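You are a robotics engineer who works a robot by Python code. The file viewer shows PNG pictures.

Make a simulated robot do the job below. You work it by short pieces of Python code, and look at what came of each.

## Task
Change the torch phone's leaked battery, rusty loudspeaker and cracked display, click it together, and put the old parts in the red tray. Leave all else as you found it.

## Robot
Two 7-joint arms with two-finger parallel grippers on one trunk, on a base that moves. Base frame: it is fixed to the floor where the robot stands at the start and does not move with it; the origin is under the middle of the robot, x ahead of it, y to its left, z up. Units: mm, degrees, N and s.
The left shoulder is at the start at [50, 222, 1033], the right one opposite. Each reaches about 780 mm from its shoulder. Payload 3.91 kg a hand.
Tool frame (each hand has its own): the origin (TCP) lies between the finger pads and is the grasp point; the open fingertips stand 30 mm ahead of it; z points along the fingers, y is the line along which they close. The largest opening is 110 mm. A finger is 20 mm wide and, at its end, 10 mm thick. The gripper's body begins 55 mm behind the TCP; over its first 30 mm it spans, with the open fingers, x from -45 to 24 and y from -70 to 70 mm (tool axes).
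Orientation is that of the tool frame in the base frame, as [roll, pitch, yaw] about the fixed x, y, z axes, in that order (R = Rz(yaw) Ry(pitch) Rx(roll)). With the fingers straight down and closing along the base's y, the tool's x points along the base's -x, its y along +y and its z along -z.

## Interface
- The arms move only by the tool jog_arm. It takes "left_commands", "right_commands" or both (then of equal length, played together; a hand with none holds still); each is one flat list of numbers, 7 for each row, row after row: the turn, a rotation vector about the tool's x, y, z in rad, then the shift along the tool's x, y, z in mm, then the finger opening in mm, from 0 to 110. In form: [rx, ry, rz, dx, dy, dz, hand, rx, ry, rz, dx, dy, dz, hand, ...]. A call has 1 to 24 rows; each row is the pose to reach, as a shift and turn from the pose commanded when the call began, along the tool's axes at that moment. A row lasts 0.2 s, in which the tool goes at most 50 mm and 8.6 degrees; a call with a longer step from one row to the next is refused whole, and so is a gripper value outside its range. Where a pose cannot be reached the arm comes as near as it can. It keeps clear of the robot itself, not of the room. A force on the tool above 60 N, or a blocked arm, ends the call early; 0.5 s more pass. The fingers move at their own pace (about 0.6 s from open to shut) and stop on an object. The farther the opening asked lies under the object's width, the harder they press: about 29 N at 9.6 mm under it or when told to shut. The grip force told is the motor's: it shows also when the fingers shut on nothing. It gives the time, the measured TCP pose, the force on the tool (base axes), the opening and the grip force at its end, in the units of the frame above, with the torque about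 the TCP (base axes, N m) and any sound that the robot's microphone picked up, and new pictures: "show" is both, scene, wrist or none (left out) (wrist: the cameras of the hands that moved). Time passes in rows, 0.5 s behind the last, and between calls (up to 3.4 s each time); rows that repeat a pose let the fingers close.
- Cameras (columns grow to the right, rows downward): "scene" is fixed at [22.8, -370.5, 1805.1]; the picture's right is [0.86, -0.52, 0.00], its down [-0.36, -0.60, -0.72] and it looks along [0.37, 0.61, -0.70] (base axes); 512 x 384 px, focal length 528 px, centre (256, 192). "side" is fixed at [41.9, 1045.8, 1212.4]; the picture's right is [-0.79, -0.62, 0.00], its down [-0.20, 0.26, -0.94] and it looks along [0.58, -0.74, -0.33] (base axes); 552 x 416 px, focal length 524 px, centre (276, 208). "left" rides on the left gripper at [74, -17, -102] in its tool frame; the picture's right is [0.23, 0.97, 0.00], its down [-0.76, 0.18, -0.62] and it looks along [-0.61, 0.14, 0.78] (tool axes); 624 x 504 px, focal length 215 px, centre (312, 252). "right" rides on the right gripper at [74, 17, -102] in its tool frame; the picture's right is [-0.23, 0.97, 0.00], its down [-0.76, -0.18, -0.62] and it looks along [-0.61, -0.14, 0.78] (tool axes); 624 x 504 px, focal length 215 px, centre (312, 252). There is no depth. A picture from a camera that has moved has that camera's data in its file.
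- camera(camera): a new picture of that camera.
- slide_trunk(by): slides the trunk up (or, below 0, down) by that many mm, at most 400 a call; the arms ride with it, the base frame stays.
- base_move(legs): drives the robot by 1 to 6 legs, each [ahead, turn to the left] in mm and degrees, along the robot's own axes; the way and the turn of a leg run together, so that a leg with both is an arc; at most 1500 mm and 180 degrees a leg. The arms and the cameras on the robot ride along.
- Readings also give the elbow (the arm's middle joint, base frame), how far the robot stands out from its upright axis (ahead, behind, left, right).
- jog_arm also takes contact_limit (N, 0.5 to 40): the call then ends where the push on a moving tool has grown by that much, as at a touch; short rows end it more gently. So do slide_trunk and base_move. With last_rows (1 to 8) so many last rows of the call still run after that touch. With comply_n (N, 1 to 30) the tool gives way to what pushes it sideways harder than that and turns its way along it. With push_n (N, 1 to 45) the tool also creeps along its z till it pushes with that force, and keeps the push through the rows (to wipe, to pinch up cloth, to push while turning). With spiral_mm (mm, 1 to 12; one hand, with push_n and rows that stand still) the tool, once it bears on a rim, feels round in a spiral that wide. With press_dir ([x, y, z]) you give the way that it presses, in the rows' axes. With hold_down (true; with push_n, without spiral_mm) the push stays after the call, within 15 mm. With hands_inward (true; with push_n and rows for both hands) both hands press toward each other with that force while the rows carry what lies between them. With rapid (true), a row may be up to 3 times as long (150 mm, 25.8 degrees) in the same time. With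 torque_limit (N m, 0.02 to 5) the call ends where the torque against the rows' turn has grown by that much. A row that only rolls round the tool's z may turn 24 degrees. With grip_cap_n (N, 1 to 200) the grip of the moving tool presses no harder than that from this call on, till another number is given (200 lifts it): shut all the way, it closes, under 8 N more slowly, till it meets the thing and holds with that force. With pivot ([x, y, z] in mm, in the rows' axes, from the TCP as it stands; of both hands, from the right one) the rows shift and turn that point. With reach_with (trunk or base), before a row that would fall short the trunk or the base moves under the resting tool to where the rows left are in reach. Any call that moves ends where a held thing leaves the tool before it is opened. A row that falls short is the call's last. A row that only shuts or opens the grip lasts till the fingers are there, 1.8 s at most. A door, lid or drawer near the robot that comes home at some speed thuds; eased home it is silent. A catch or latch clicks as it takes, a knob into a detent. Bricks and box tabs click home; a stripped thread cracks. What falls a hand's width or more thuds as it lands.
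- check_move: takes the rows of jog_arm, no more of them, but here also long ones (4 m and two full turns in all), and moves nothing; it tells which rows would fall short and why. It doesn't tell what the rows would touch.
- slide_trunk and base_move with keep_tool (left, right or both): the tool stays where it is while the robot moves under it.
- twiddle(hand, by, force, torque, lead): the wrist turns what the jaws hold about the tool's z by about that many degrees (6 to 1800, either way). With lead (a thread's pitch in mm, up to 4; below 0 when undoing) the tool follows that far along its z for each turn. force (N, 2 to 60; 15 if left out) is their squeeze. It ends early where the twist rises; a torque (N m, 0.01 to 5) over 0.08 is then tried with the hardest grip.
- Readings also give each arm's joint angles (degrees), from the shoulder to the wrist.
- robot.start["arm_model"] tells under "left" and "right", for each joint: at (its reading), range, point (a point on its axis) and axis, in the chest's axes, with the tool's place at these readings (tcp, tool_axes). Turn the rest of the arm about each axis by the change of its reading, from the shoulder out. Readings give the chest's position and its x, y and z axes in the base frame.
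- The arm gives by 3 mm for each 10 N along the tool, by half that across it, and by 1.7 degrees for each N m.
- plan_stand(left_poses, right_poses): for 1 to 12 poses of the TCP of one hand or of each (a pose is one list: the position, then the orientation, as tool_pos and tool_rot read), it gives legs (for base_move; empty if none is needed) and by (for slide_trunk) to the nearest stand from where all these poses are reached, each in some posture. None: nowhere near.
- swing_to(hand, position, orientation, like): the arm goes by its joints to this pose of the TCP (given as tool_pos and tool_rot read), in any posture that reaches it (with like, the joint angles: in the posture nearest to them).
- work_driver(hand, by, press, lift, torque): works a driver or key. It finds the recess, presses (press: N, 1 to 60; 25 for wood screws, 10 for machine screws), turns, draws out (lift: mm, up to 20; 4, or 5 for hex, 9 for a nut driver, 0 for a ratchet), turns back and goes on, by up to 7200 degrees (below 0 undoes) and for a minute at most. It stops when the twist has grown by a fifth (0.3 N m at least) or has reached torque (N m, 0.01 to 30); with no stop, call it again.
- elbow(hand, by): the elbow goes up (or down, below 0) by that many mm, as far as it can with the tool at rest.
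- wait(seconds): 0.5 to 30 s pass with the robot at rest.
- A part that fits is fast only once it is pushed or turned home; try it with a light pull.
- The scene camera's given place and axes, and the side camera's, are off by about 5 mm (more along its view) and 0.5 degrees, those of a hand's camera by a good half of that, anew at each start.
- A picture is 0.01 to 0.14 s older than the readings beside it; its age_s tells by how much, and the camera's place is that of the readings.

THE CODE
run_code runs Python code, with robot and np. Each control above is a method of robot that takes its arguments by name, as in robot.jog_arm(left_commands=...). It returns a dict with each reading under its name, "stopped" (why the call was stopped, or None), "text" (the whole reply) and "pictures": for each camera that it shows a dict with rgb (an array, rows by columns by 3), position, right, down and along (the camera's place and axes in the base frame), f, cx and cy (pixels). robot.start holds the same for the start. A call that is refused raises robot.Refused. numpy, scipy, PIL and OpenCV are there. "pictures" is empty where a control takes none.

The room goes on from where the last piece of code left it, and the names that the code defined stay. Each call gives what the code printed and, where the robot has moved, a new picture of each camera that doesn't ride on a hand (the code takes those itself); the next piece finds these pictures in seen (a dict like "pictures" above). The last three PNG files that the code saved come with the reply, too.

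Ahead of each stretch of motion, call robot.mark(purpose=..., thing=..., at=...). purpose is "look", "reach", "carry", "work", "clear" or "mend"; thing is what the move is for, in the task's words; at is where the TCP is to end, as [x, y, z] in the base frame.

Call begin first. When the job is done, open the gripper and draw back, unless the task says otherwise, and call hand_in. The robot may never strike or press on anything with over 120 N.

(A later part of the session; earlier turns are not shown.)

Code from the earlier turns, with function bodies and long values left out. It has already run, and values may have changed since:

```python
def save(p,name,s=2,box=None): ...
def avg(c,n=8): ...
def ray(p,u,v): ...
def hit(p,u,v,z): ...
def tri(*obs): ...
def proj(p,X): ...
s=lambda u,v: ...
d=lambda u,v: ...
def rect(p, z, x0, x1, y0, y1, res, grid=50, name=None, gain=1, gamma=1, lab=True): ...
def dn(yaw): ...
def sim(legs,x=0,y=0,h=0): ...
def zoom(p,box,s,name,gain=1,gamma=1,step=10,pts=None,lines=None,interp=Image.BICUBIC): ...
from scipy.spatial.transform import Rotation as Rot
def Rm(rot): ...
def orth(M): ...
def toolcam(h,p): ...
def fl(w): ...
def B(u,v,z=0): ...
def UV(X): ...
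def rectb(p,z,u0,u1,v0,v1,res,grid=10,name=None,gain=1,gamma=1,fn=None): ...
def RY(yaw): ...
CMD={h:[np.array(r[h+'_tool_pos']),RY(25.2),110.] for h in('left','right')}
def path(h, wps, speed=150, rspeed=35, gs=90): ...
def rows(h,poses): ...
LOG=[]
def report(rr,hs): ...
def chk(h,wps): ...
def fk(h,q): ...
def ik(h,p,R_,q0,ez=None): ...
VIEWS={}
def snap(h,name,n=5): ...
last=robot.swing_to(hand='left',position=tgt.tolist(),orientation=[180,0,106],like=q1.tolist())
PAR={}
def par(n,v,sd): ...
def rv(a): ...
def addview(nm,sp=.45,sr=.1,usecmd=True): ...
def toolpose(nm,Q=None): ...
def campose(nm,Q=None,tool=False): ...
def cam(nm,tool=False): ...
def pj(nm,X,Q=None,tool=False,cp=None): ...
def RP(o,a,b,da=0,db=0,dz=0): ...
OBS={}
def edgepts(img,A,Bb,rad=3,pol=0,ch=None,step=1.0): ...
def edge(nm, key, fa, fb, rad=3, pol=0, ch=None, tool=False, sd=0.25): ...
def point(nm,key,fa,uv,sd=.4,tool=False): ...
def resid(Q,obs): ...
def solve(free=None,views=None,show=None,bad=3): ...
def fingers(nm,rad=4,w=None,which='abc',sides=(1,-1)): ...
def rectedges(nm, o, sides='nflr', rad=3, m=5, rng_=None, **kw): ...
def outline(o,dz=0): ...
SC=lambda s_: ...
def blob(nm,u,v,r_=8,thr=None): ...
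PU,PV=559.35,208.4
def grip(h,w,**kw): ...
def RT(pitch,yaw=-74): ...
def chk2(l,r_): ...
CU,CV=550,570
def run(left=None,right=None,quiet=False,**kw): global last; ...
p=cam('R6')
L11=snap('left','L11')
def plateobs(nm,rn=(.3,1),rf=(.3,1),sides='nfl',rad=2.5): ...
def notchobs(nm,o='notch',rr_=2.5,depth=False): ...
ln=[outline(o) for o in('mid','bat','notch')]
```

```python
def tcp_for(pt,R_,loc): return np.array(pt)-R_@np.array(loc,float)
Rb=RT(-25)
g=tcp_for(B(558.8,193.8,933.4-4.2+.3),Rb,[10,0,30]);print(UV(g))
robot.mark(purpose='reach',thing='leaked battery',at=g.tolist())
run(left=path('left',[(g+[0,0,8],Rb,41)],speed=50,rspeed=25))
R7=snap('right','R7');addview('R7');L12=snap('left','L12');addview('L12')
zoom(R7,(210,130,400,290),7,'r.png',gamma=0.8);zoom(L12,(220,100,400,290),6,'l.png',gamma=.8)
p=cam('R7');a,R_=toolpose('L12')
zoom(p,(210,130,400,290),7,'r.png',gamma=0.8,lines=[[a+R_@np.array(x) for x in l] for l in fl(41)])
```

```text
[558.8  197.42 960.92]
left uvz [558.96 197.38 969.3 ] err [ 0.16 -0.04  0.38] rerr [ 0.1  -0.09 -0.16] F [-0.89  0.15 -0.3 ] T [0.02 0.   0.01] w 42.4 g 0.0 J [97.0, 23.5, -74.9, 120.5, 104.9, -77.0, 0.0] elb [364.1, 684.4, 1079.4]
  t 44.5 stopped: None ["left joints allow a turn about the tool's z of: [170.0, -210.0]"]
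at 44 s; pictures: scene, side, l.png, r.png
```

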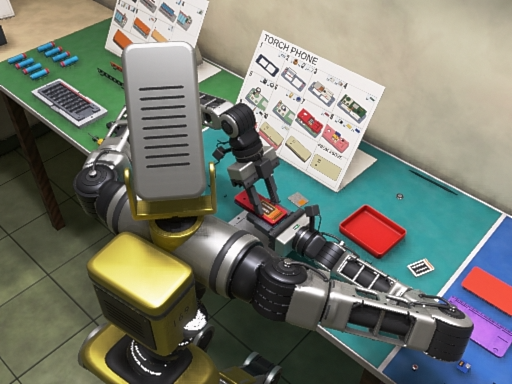

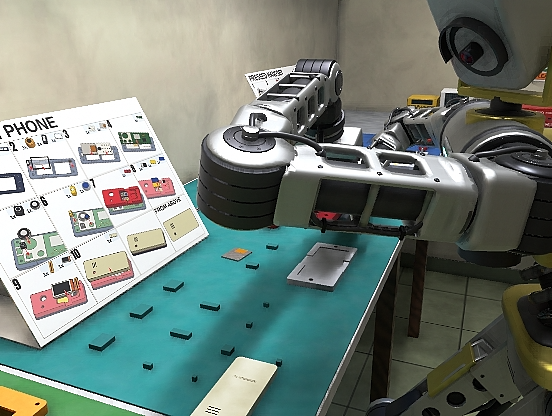

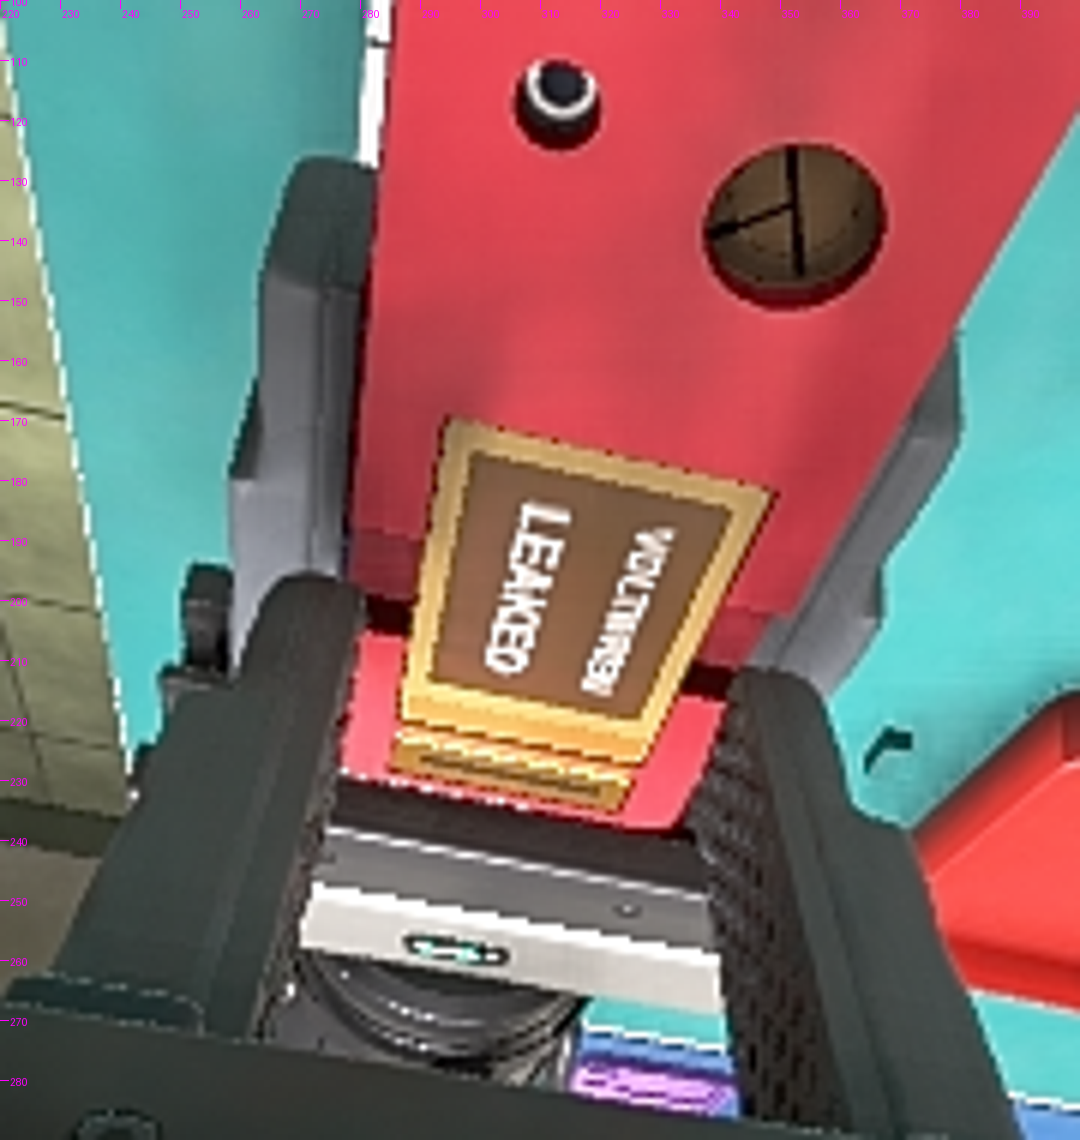

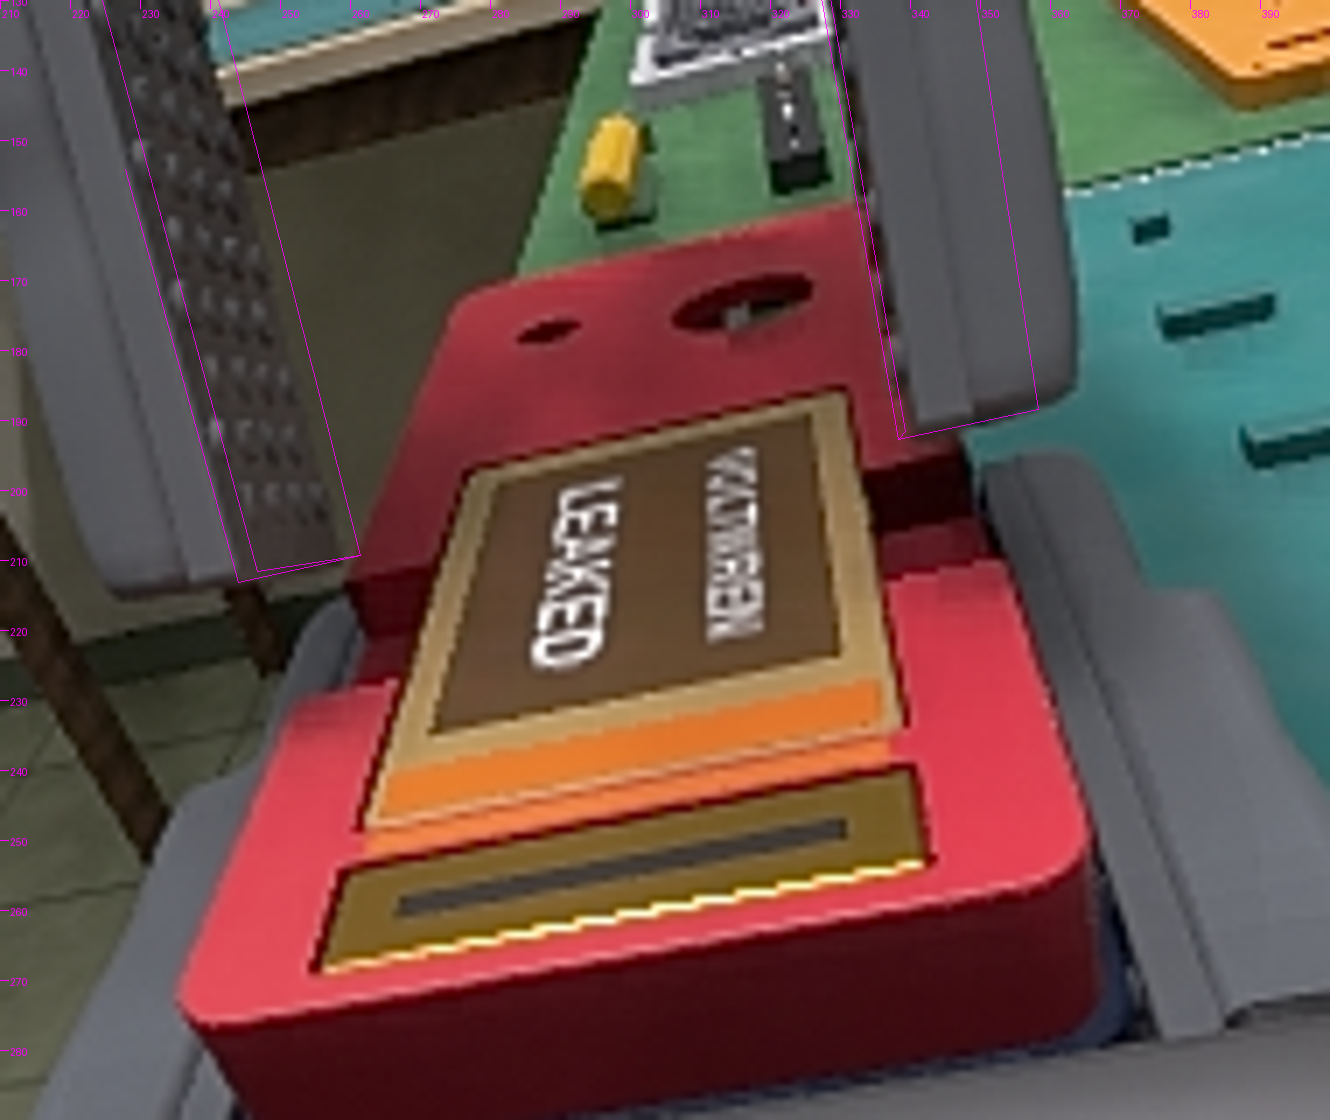

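```python
run(left=path('left',[(g,None,None)],speed=10),contact_limit=2.5)
if not last['stopped']:
    grip('left',22)
    if 30<last['left_gripper_width']<35:
        robot.mark(purpose='work',thing='leaked battery',at=(g+[0,0,14]).tolist())
        run(left=path('left',[(g+[0,0,14],None,None)],speed=9),contact_limit=18)
R8=snap('right','R8');addview('R8');L13=snap('left','L13');addview('L13')
zoom(R8,(210,130,400,310),7,'r.png',gamma=0.8);zoom(L13,(220,100,400,290),6,'l.png',gamma=.8)
```

```text
left uvz [557.28 198.06 959.4 ] err [-1.52  0.65 -1.52] rerr [ 0.2 -0.  -0.1] F [-0.55  0.99 -0.6 ] T [ 0.    0.01 -0.02] w 42.4 g 0.0 J [96.1, 23.7, -75.8, 121.1, 103.6, -76.4, 0.1] elb [365.4, 687.7, 1071.0]
  t 45.8 stopped: None ["left joints allow a turn about the tool's z of: [170.0, -210.0]"]
left uvz [557.57 197.98 959.4 ] err [-1.23  0.57 -1.52] rerr [ 0.2  -0.18 -0.02] F [1.85 0.3  0.  ] T [-0.04 -0.05  0.02] w 32.9 g 29.0 J [96.1, 23.7, -75.8, 121.1, 103.5, -76.4, 0.1] elb [365.4, 687.7, 1071.0]
  t 46.6 stopped: None ["left joints allow a turn about the tool's z of: [170.0, -210.0]"]
left uvz [558.99 198.2  974.4 ] err [ 0.19  0.79 -0.52] rerr [ 0.2  -0.09 -0.06] F [-0.03  0.63 -0.3 ] T [-0.01  0.03  0.03] w 32.9 g 28.4 J [97.4, 23.4, -74.2, 120.0, 105.6, -77.7, 0.0] elb [365.3, 684.7, 1080.3]
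  t 48.7 stopped: None ["left joints allow a turn about the tool's z of: [170.0, -210.0]", 'heard: pop']
at 49 s; pictures: scene, side, r.png, l.png
```

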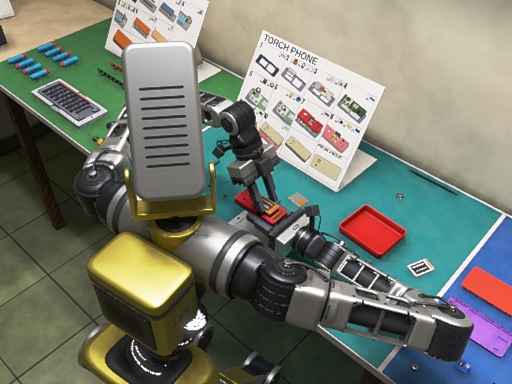

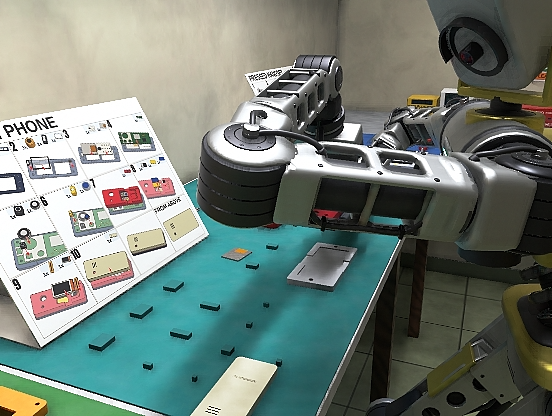

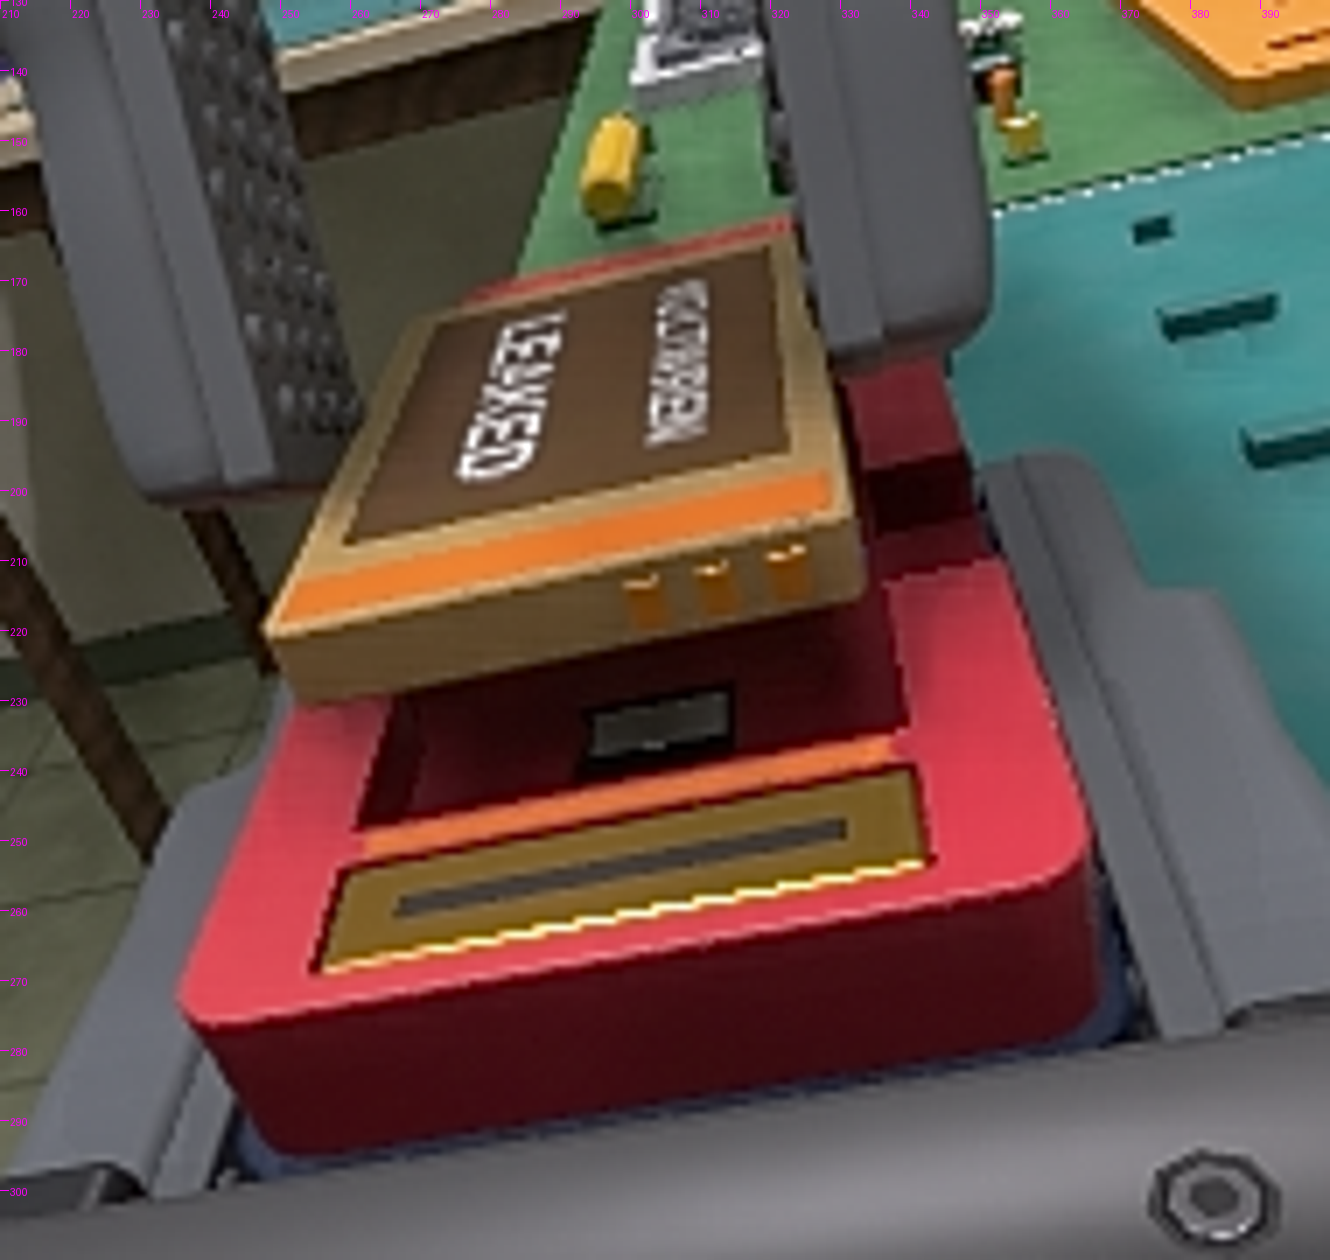

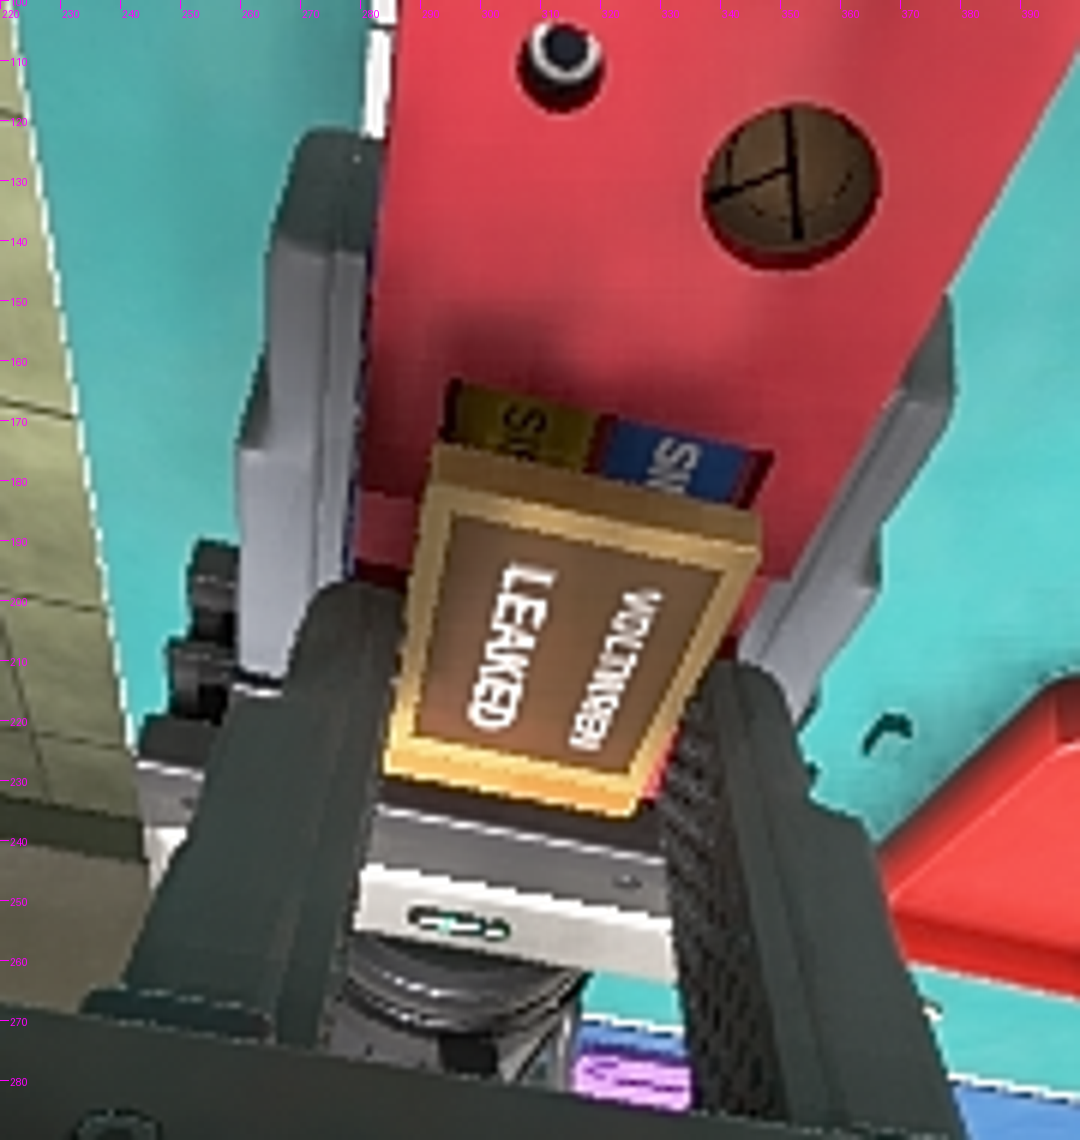

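```python
bl=Rb.T@(B(558.8,189.7,933.4-5.6)-g);print(bl)
for c_,yaw in[((742,-8),-78),((742,-2),-78),((745,-6),-60),((748,-6),-45),((740,30),-78)]:
    R_=RT(-25,yaw);t=tcp_for(B(*c_,824.5),R_,bl);print(c_,yaw,UV(t))
    chk('left',[(B(690,190,990),RT(-25,-70),22),(t+[0,0,50],R_,22),(t,R_,22)])
R9=snap('right','R9')
```

```text
[ 7.   -0.   33.27]
(742, -8) -78 [742.54  -0.3  857.62]
left left hand would fall short: row 2, 3 (row 2: joint 2 at its end (1 is at the shoulder); short by 16.0 mm and 1.0 degrees; no clear posture reaches the last pose from here; it does with the base 100.0 mm ahead and 0.0 to the left and the trunk moved by -150.0; it does with the tool turned by [3.0, -13.0, 6.0] degrees about the base axes; with reach_with the robot looks for a place from which the rows are in reach)
(742, -2) -78 [742.54   5.7  857.62]
left left hand would fall short: row 2, 3 (row 2: joint 2 at its end (1 is at the shoulder); short by 11.0 mm and 0.0 degrees; no clear posture reaches the last pose from here; it does with the base 100.0 mm ahead and 0.0 to the left and the trunk moved by -150.0; it does with the tool turned by [3.0, -13.0, 6.0] degrees about the base axes; with reach_with the robot looks for a place from which the rows are in reach)
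(745, -6) -60 [743.13   1.49 857.62]
left every row is in reach
(748, -6) -45 [744.26   0.75 857.62]
left every row is in reach
(740, 30) -78 [740.54  37.7  857.62]
left every row is in reach
at 49 s; pictures: scene, side
```

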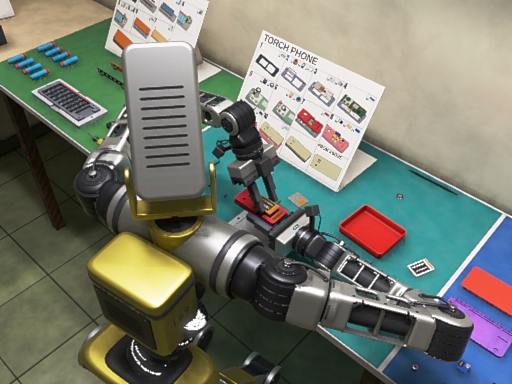

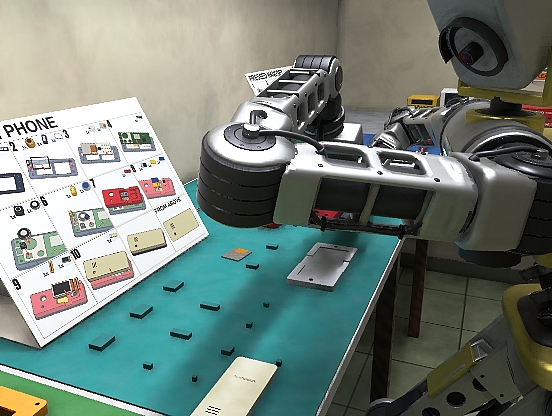

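```python
R_=RT(-25,-50);t=tcp_for(B(750,-6,824.5),R_,bl)
robot.mark(purpose='carry',thing='leaked battery to the red tray',at=t.tolist())
wp=[(B(565,198,982),Rb,None),(B(670,170,975),RT(-25,-62),None),(B(735,50,920),R_,None),(t+[0,0,38],R_,None),(t+[0,0,8],R_,None)]
chk('left',[(a,b,22) for a,b,_ in wp]+[(t,R_,22)])
run(left=path('left',wp,speed=130))
if not last['stopped']:
    run(left=path('left',[(t-[0,0,4],None,None)],speed=9),contact_limit=2)
L14=snap('left','L14');save(L14,'l.png',2)
R9=snap('right','R9',8);addview('R9');zoom(R9,(210,150,400,310),8,'r.png',gamma=0.8)
```

```text
left every row is in reach
left uvz [746.28   1.35 865.3 ] err [-0.58  0.3  -0.32] rerr [-0.15 -0.16 -0.06] F [ 0.11 -1.07 -0.3 ] T [ 0.    0.   -0.01] w 32.9 g 28.5 J [89.4, -23.0, -89.0, 49.5, 90.0, -65.4, -3.1] elb [454.6, 467.2, 1034.0]
  t 52.4 stopped: None ["left joints allow a turn about the tool's z of: [160.0, -170.0]"]
left uvz [747.53   0.99 858.9 ] err [ 0.67 -0.06 -0.5 ] rerr [-0.15 -0.16 -0.06] F [0.26 0.55 0.2 ] T [-0.01 -0.03  0.  ] w 32.9 g 28.9 J [88.7, -23.1, -89.2, 49.4, 89.6, -65.0, -3.2] elb [455.5, 467.4, 1029.5]
  t 54.1 stopped: stopped in row 6 (left hand): the force on the tool changed by as much as was asked; the commanded pose now lies on the row's line, as far along as the tool got ["left joints allow a turn about the tool's z of: [160.0, -170.0]", "stopped in row 6 (left hand): the force on the tool changed by as much as was asked; the commanded pose now lies on the row's line, as far along as the tool got"]
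at 54 s; pictures: scene, side, l.png, r.png
```

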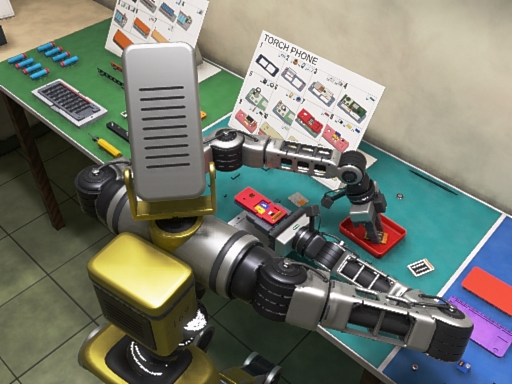

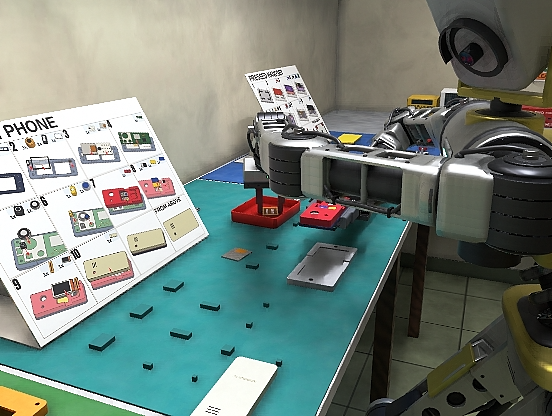

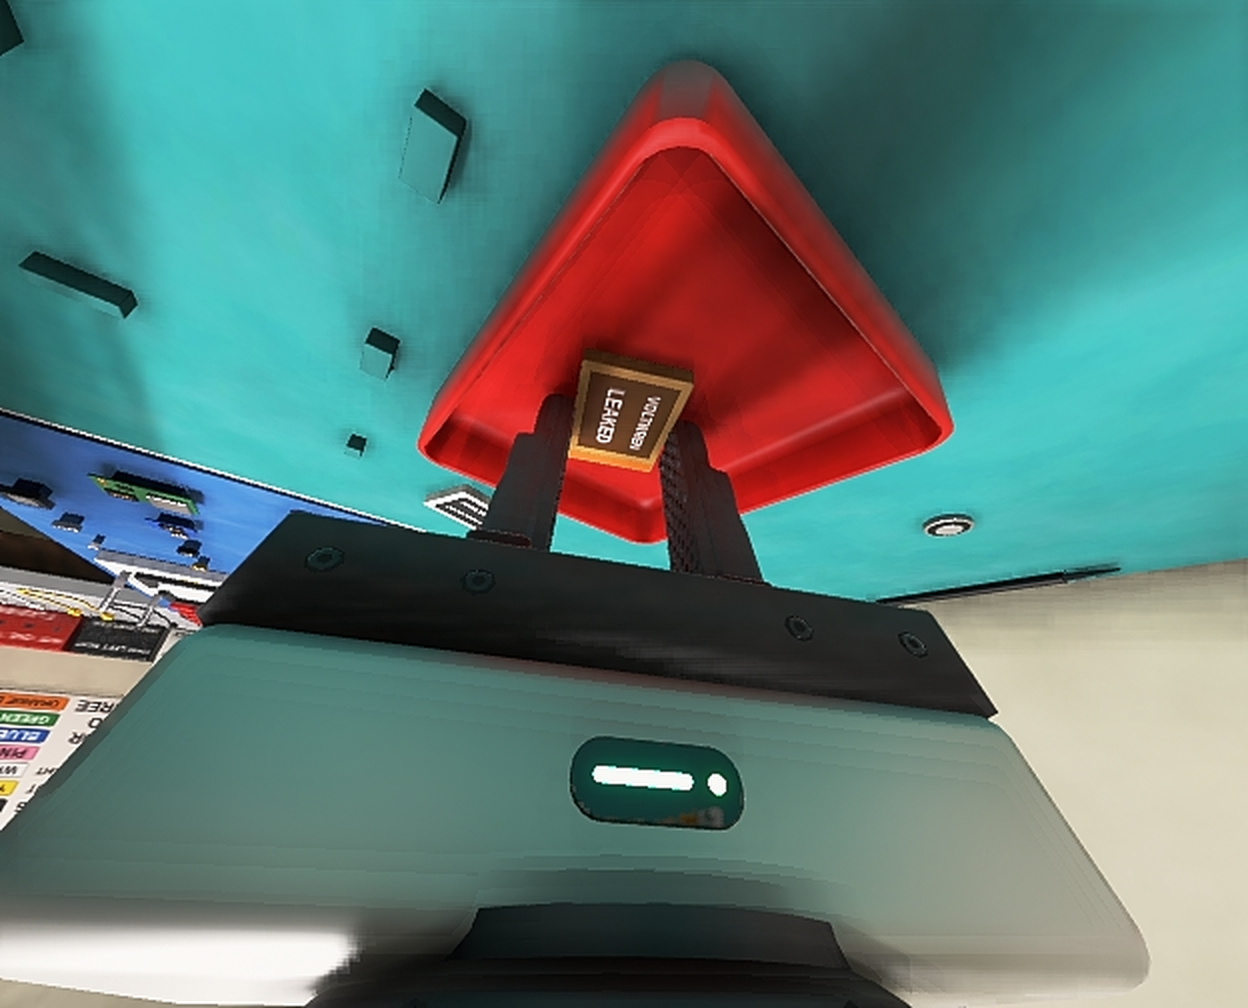

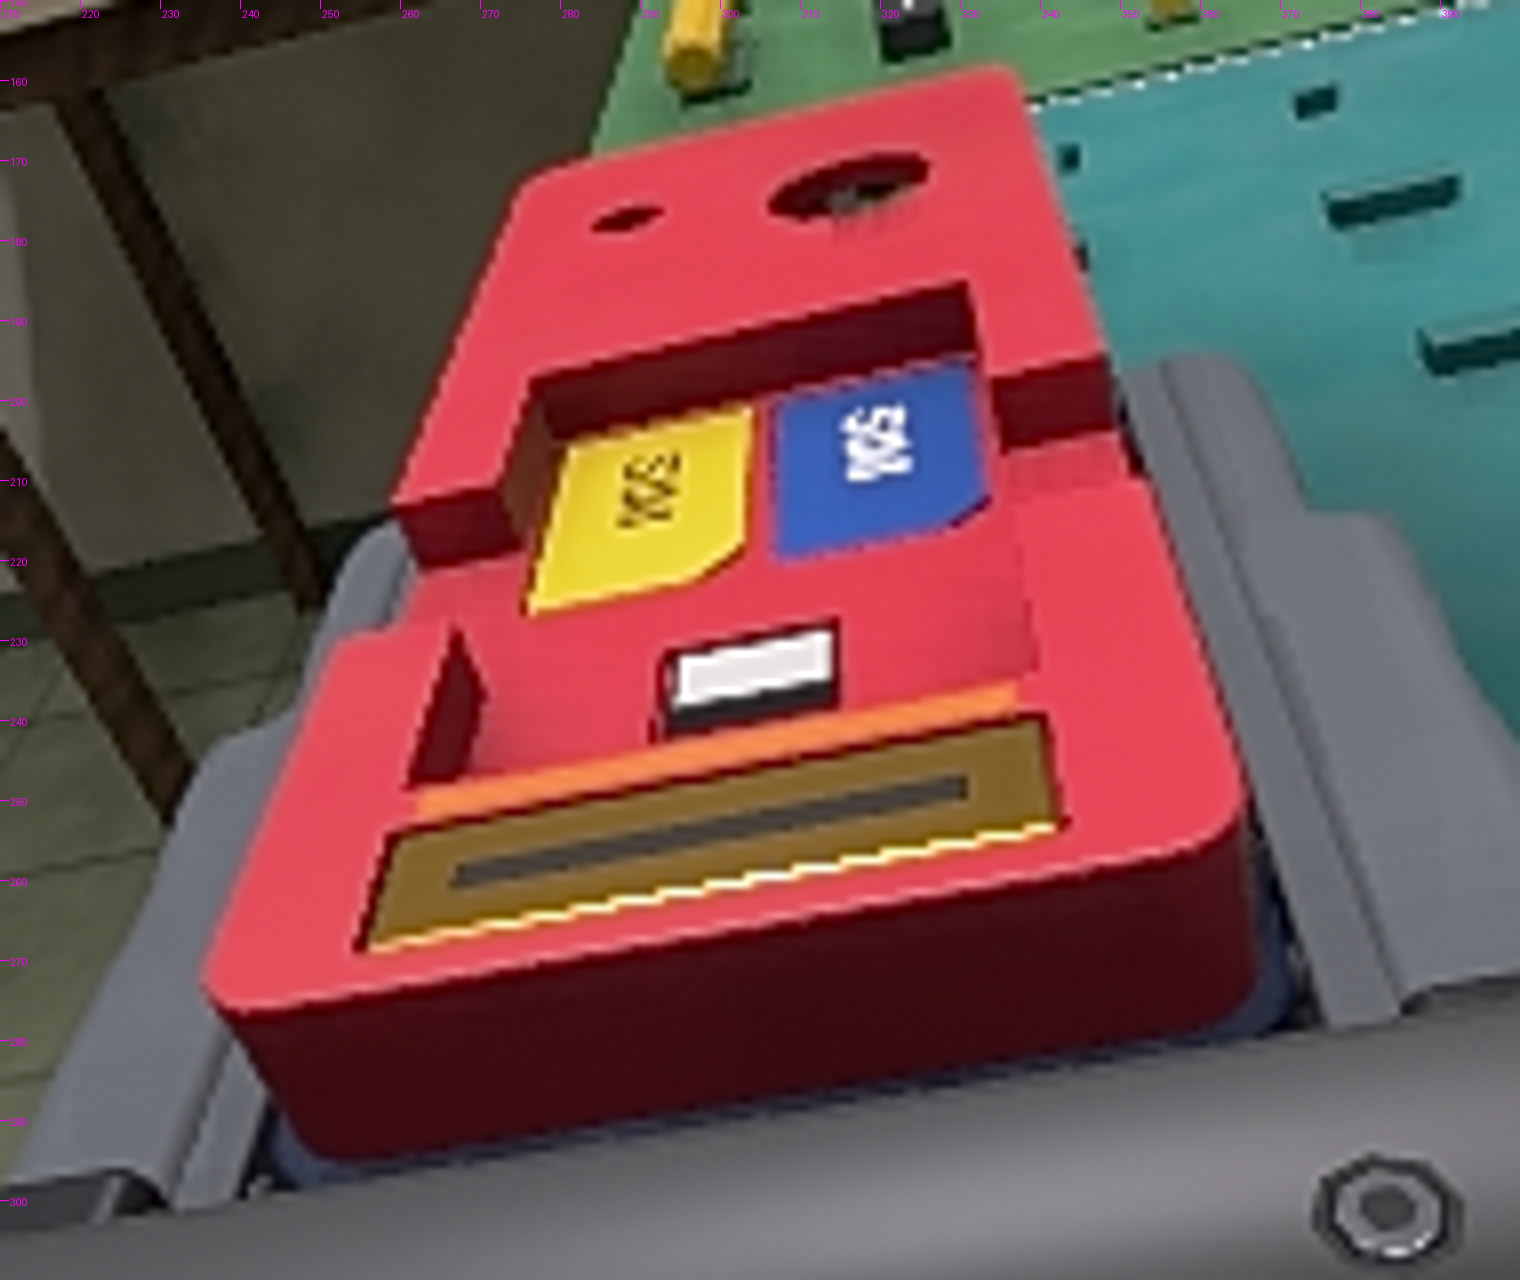

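```python
robot.mark(purpose='clear',thing='leaked battery',at=(t+[0,0,40]).tolist())
grip('left',42,quiet=True)
MV=211
robot.mark(purpose='reach',thing='red inner frame',at=B(559,MV,957).tolist())
wp=[(t+[0,0,38],None,42),(B(735,50,922),R_,46),(B(665,180,985),RT(-12,-64),56),(B(570,MV,985),RT(0),60),(B(559,MV,975),RT(0),60)]
run(left=path('left',wp,speed=140))
L15=snap('left','L15');addview('L15');zoom(L15,(230,50,410,290),6,'l.png')
```

```text
left uvz [559.58 211.87 974.7 ] err [ 0.58  0.87 -0.3 ] rerr [-0.2 -0.1  0. ] F [ 0.92 -0.06  0.3 ] T [0.01 0.02 0.  ] w 59.9 g 0.1 J [106.8, 11.4, -79.5, 110.7, 110.4, -96.4, 2.8] elb [393.9, 630.0, 1125.3]
  t 58.7 stopped: None ["left joints allow a turn about the tool's z of: [180.0, -200.0]"]
at 59 s; pictures: scene, side, l.png
```

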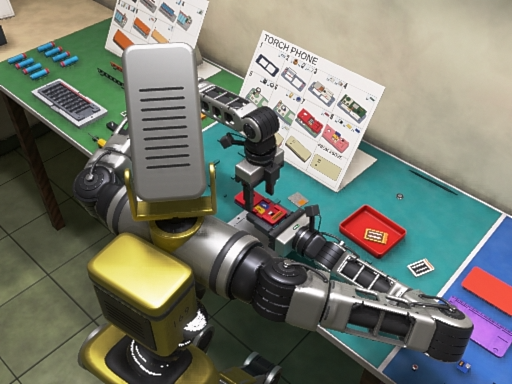

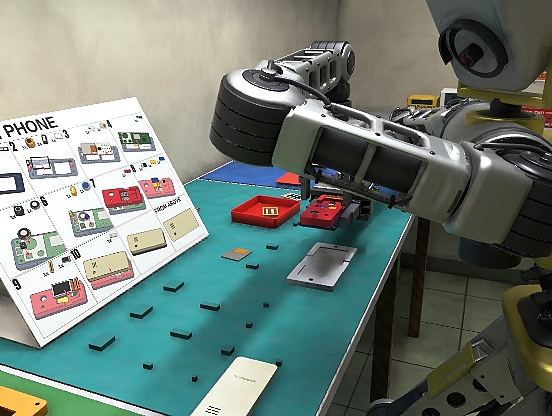

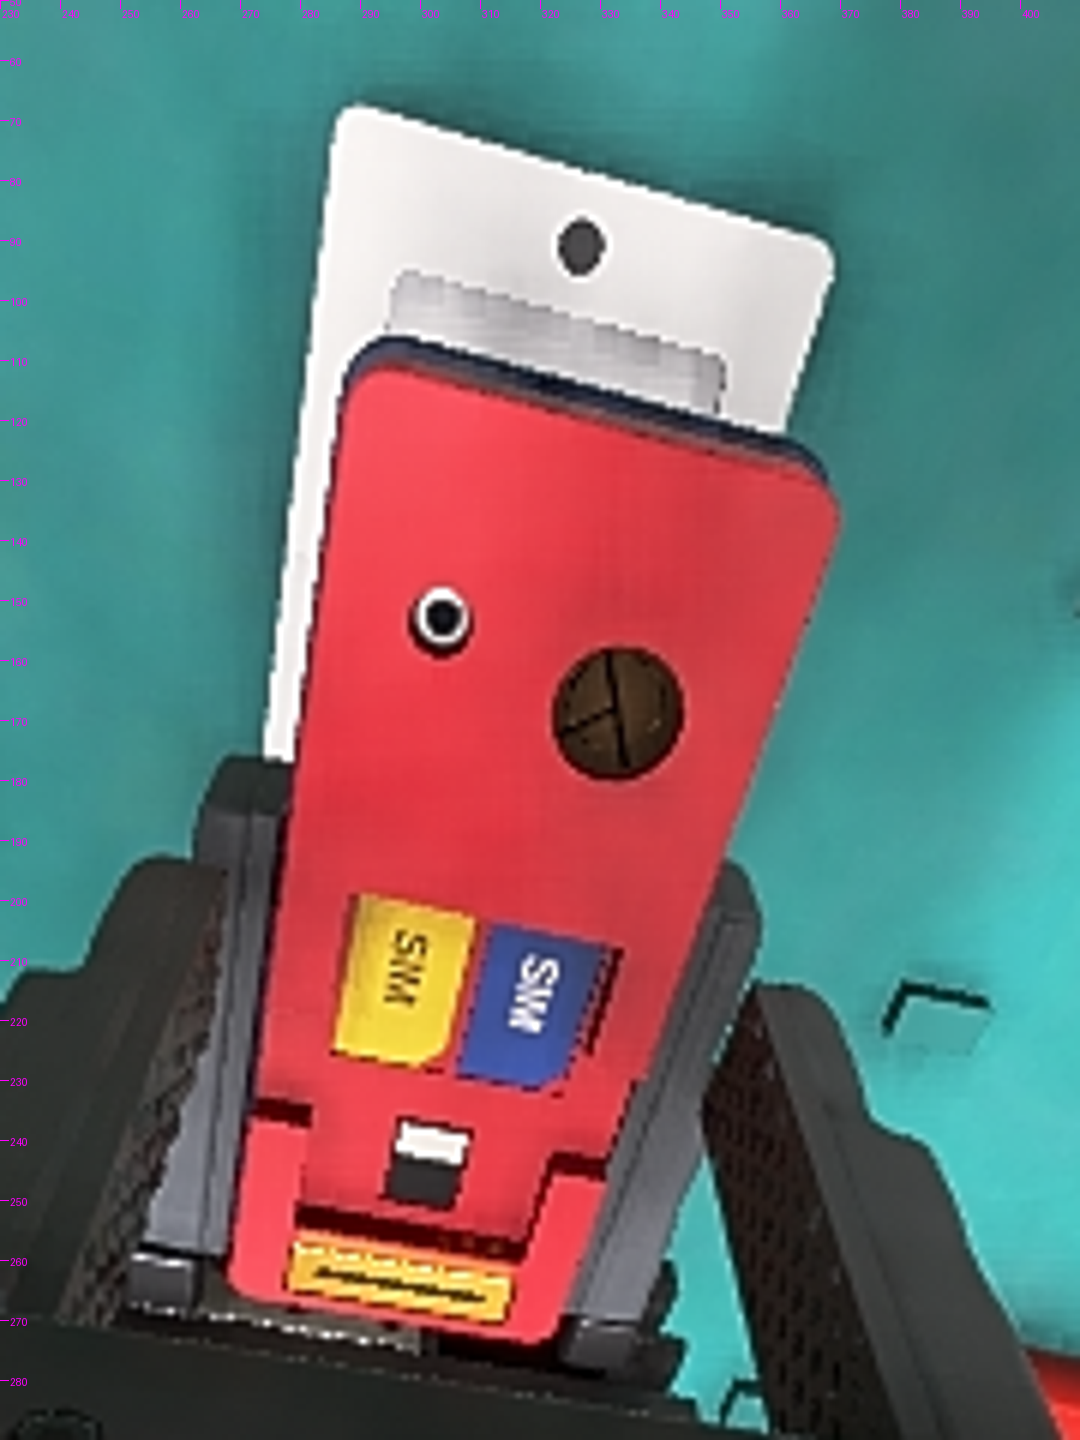

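```python
addview('L12');addview('L13')
for it in range(2):
    rr_=2.5 if it==0 else 1.5
    plateobs('L15',(.3,1),(.7,1),rad=rr_);rectedges('L15','disp','flr',rad=rr_,m=2)
    rectedges('L15','mid','nfl',rad=rr_,m=6,rng_={'n':(.3,1),'f':(.3,1)},ch=[1,-.5,-.5]);rectedges('L15','mid','r',rad=rr_,rng_={'r':(-.8,.8)},ch=[1,-.5,-.5])
    edge('L15','midn2',RP('mid',-1,-.9),RP('mid',-1,-.5),rr_,ch=[1,-.5,-.5]);edge('L15','midf2',RP('mid',1,-.9),RP('mid',1,-.5),rr_,ch=[1,-.5,-.5])
    rectedges('L11','mid','l',rad=rr_,m=6,ch=[1,-.5,-.5])
    rectedges('L12','mid','nfl',rad=rr_,m=6,rng_={'n':(.3,1),'f':(.3,1)},ch=[1,-.5,-.5]);rectedges('L12','bat','nfl',rad=rr_,m=2,ch=[0,1,0])
    solve(show=['plate','mid','bat','notch','nd','m_left','m_right','v_L11','v_R6','v_L12','v_L15'] if it else [])
def tp(nm):
    a,R_=toolpose(nm);c=VIEWS[nm]['cmd'];print(nm,'true',UV(a),'true-cmd',UV(a-c[0]),'rot',UV(np.degrees(Rot.from_matrix(R_@c[1].T).as_rotvec())));return a,R_
for nm in('L11','L12','L15','R6'):tp(nm)
zoom(cam('L15'),(230,50,410,290),5,'l.png',lines=[outline('mid'),outline('plate'),outline('notch'),outline('bat')])
```

```text
rms 0.52 n 176 []
rms 0.53 n 179 []
  m_left [-0.39  1.87 -3.08  0.04  0.18  0.31] +- [0.26 0.24 0.25 0.07 0.11 0.06]
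  m_right [-3.3   0.35  3.01  0.1   0.22 -0.04] +- [0.21 0.18 0.23 0.06 0.08 0.05]
  plate [559.2  208.63 832.5    0.06  38.88  80.86] +- [0.17 0.22 0.35 0.07 0.08 0.14]
  v_R6 [ 0.25 -0.72  0.53  0.   -0.    0.03] +- [0.21 0.3  0.25 0.08 0.07 0.08]
  v_L11 [ 0.4  -0.29 -0.59 -0.05  0.14 -0.07] +- [0.21 0.24 0.27 0.07 0.07 0.06]
  mid [559.12 208.58 933.81   0.1   25.39  61.18] +- [0.17 0.19 0.28 0.08 0.06 0.15]
  bat [559.22 189.62 933.56   0.12  16.78  26.03] +- [0.18 0.22 0.29 0.17 0.06 0.14]
  notch [559.1  189.8  933.85  -0.08  25.6    8.7 ] +- [0.3  0.26 0.29 0.2  0.1  0.13]
  nd [5.58] +- [0.15]
  v_L12 [-0.55  0.27  0.12  0.01 -0.01 -0.02] +- [0.19 0.22 0.26 0.1  0.1  0.08]
  v_L15 [-0.27 -0.03 -0.65 -0.02 -0.04  0.02] +- [0.19 0.21 0.25 0.07 0.07 0.06]
L11 true [560.11 199.33 999.57] true-cmd [ 0.56 -0.67 -0.43] rot [ 0.07  0.21 -0.11]
L12 true [558.31 197.61 969.23] true-cmd [-0.49  0.19  0.31] rot [ 0.08 -0.05 -0.09]
L15 true [559.1  211.32 974.23] true-cmd [ 0.1   0.32 -0.77] rot [-0.12 -0.07  0.04]
R6 true [559.14 188.78 913.23] true-cmd [-0.16 -1.22  0.33] rot [ 0.   -0.06  0.09]
at 59 s; pictures: l.png
```

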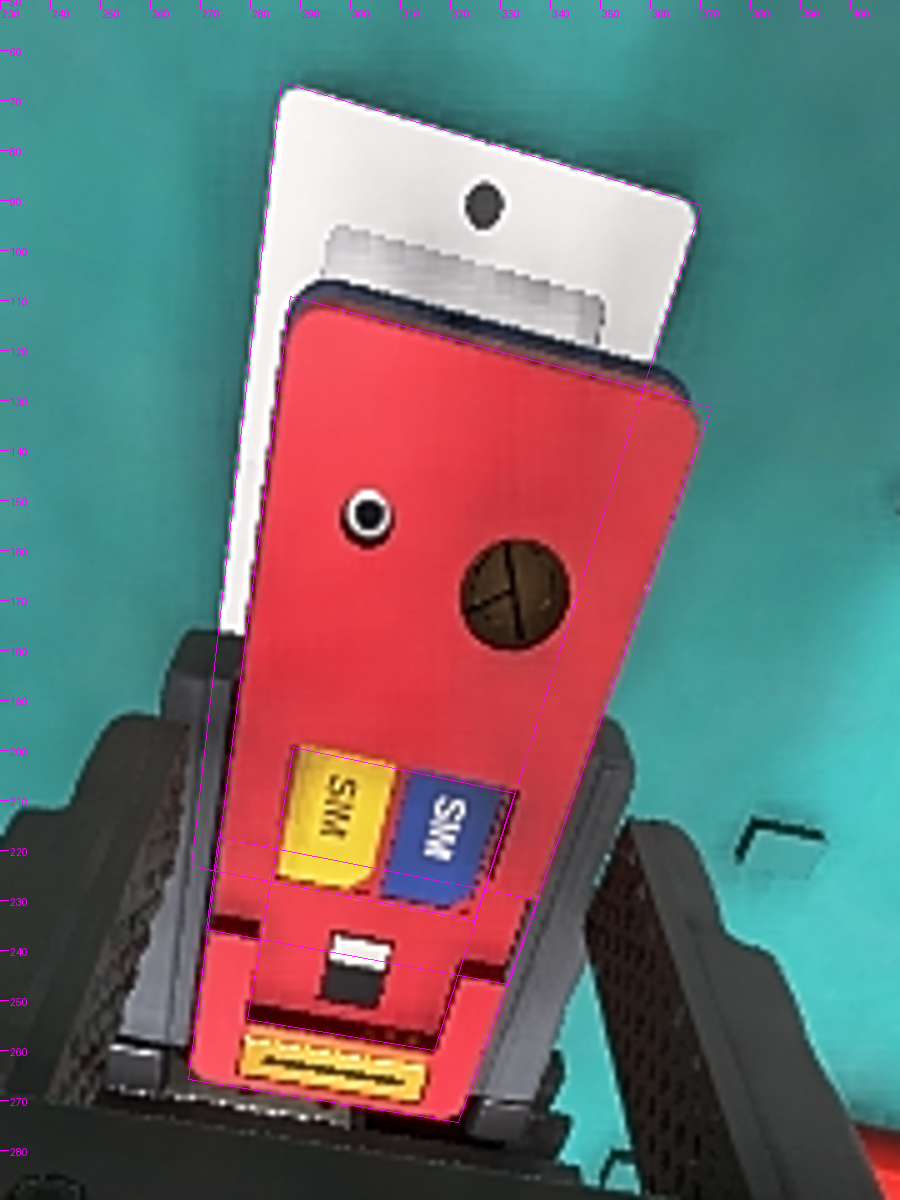

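```python
gm=B(559.05,MV,957.5)
run(left=path('left',[(gm,None,None)],speed=20),contact_limit=3)
if not last['stopped']:
    grip('left',39)
    L16=snap('left','L16');addview('L16');R10=snap('right','R10');addview('R10')
    if 47<last['left_gripper_width']<52:
        robot.mark(purpose='work',thing='red inner frame',at=(gm+[0,0,16]).tolist())
        run(left=path('left',[(gm+[0,0,16],None,None)],speed=8),contact_limit=20)
R11=snap('right','R11');addview('R11');L17=snap('left','L17');addview('L17')
zoom(R11,(190,120,400,310),7,'r.png',gamma=0.7);zoom(L17,(220,50,420,290),5,'l.png',gamma=.8)
```

```text
left uvz [560.12 210.88 957.2 ] err [ 1.07 -0.12 -0.3 ] rerr [-0.2  0.   0. ] F [ 0.3 -0.4  0.1] T [ 0.01 -0.04  0.  ] w 59.9 g 0.1 J [105.1, 11.6, -81.1, 112.1, 108.1, -95.0, 3.3] elb [396.4, 632.2, 1116.4]
  t 60.2 stopped: None ["left joints allow a turn about the tool's z of: [180.0, -200.0]"]
left uvz [560.12 210.88 957.2 ] err [ 1.07 -0.12 -0.3 ] rerr [-0.2  0.   0. ] F [-0.96 -0.45  0.  ] T [-0.    0.02  0.  ] w 50.0 g 29.6 J [105.0, 11.6, -81.1, 112.1, 108.1, -95.0, 3.3] elb [396.4, 632.2, 1116.4]
  t 61.0 stopped: None ["left joints allow a turn about the tool's z of: [180.0, -200.0]"]
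left uvz [560.37 211.02 972.5 ] err [ 1.32  0.02 -1.  ] rerr [-0.2 -0.1  0. ] F [-0.45  0.23  0.5 ] T [ 0.02  0.02 -0.02] w 50.0 g 29.3 J [106.4, 11.3, -79.5, 110.7, 109.9, -96.5, 2.9] elb [394.3, 630.4, 1122.8]
  t 63.6 stopped: None ["left joints allow a turn about the tool's z of: [180.0, -200.0]", 'heard: pop']
at 64 s; pictures: scene, side, r.png, l.png
```

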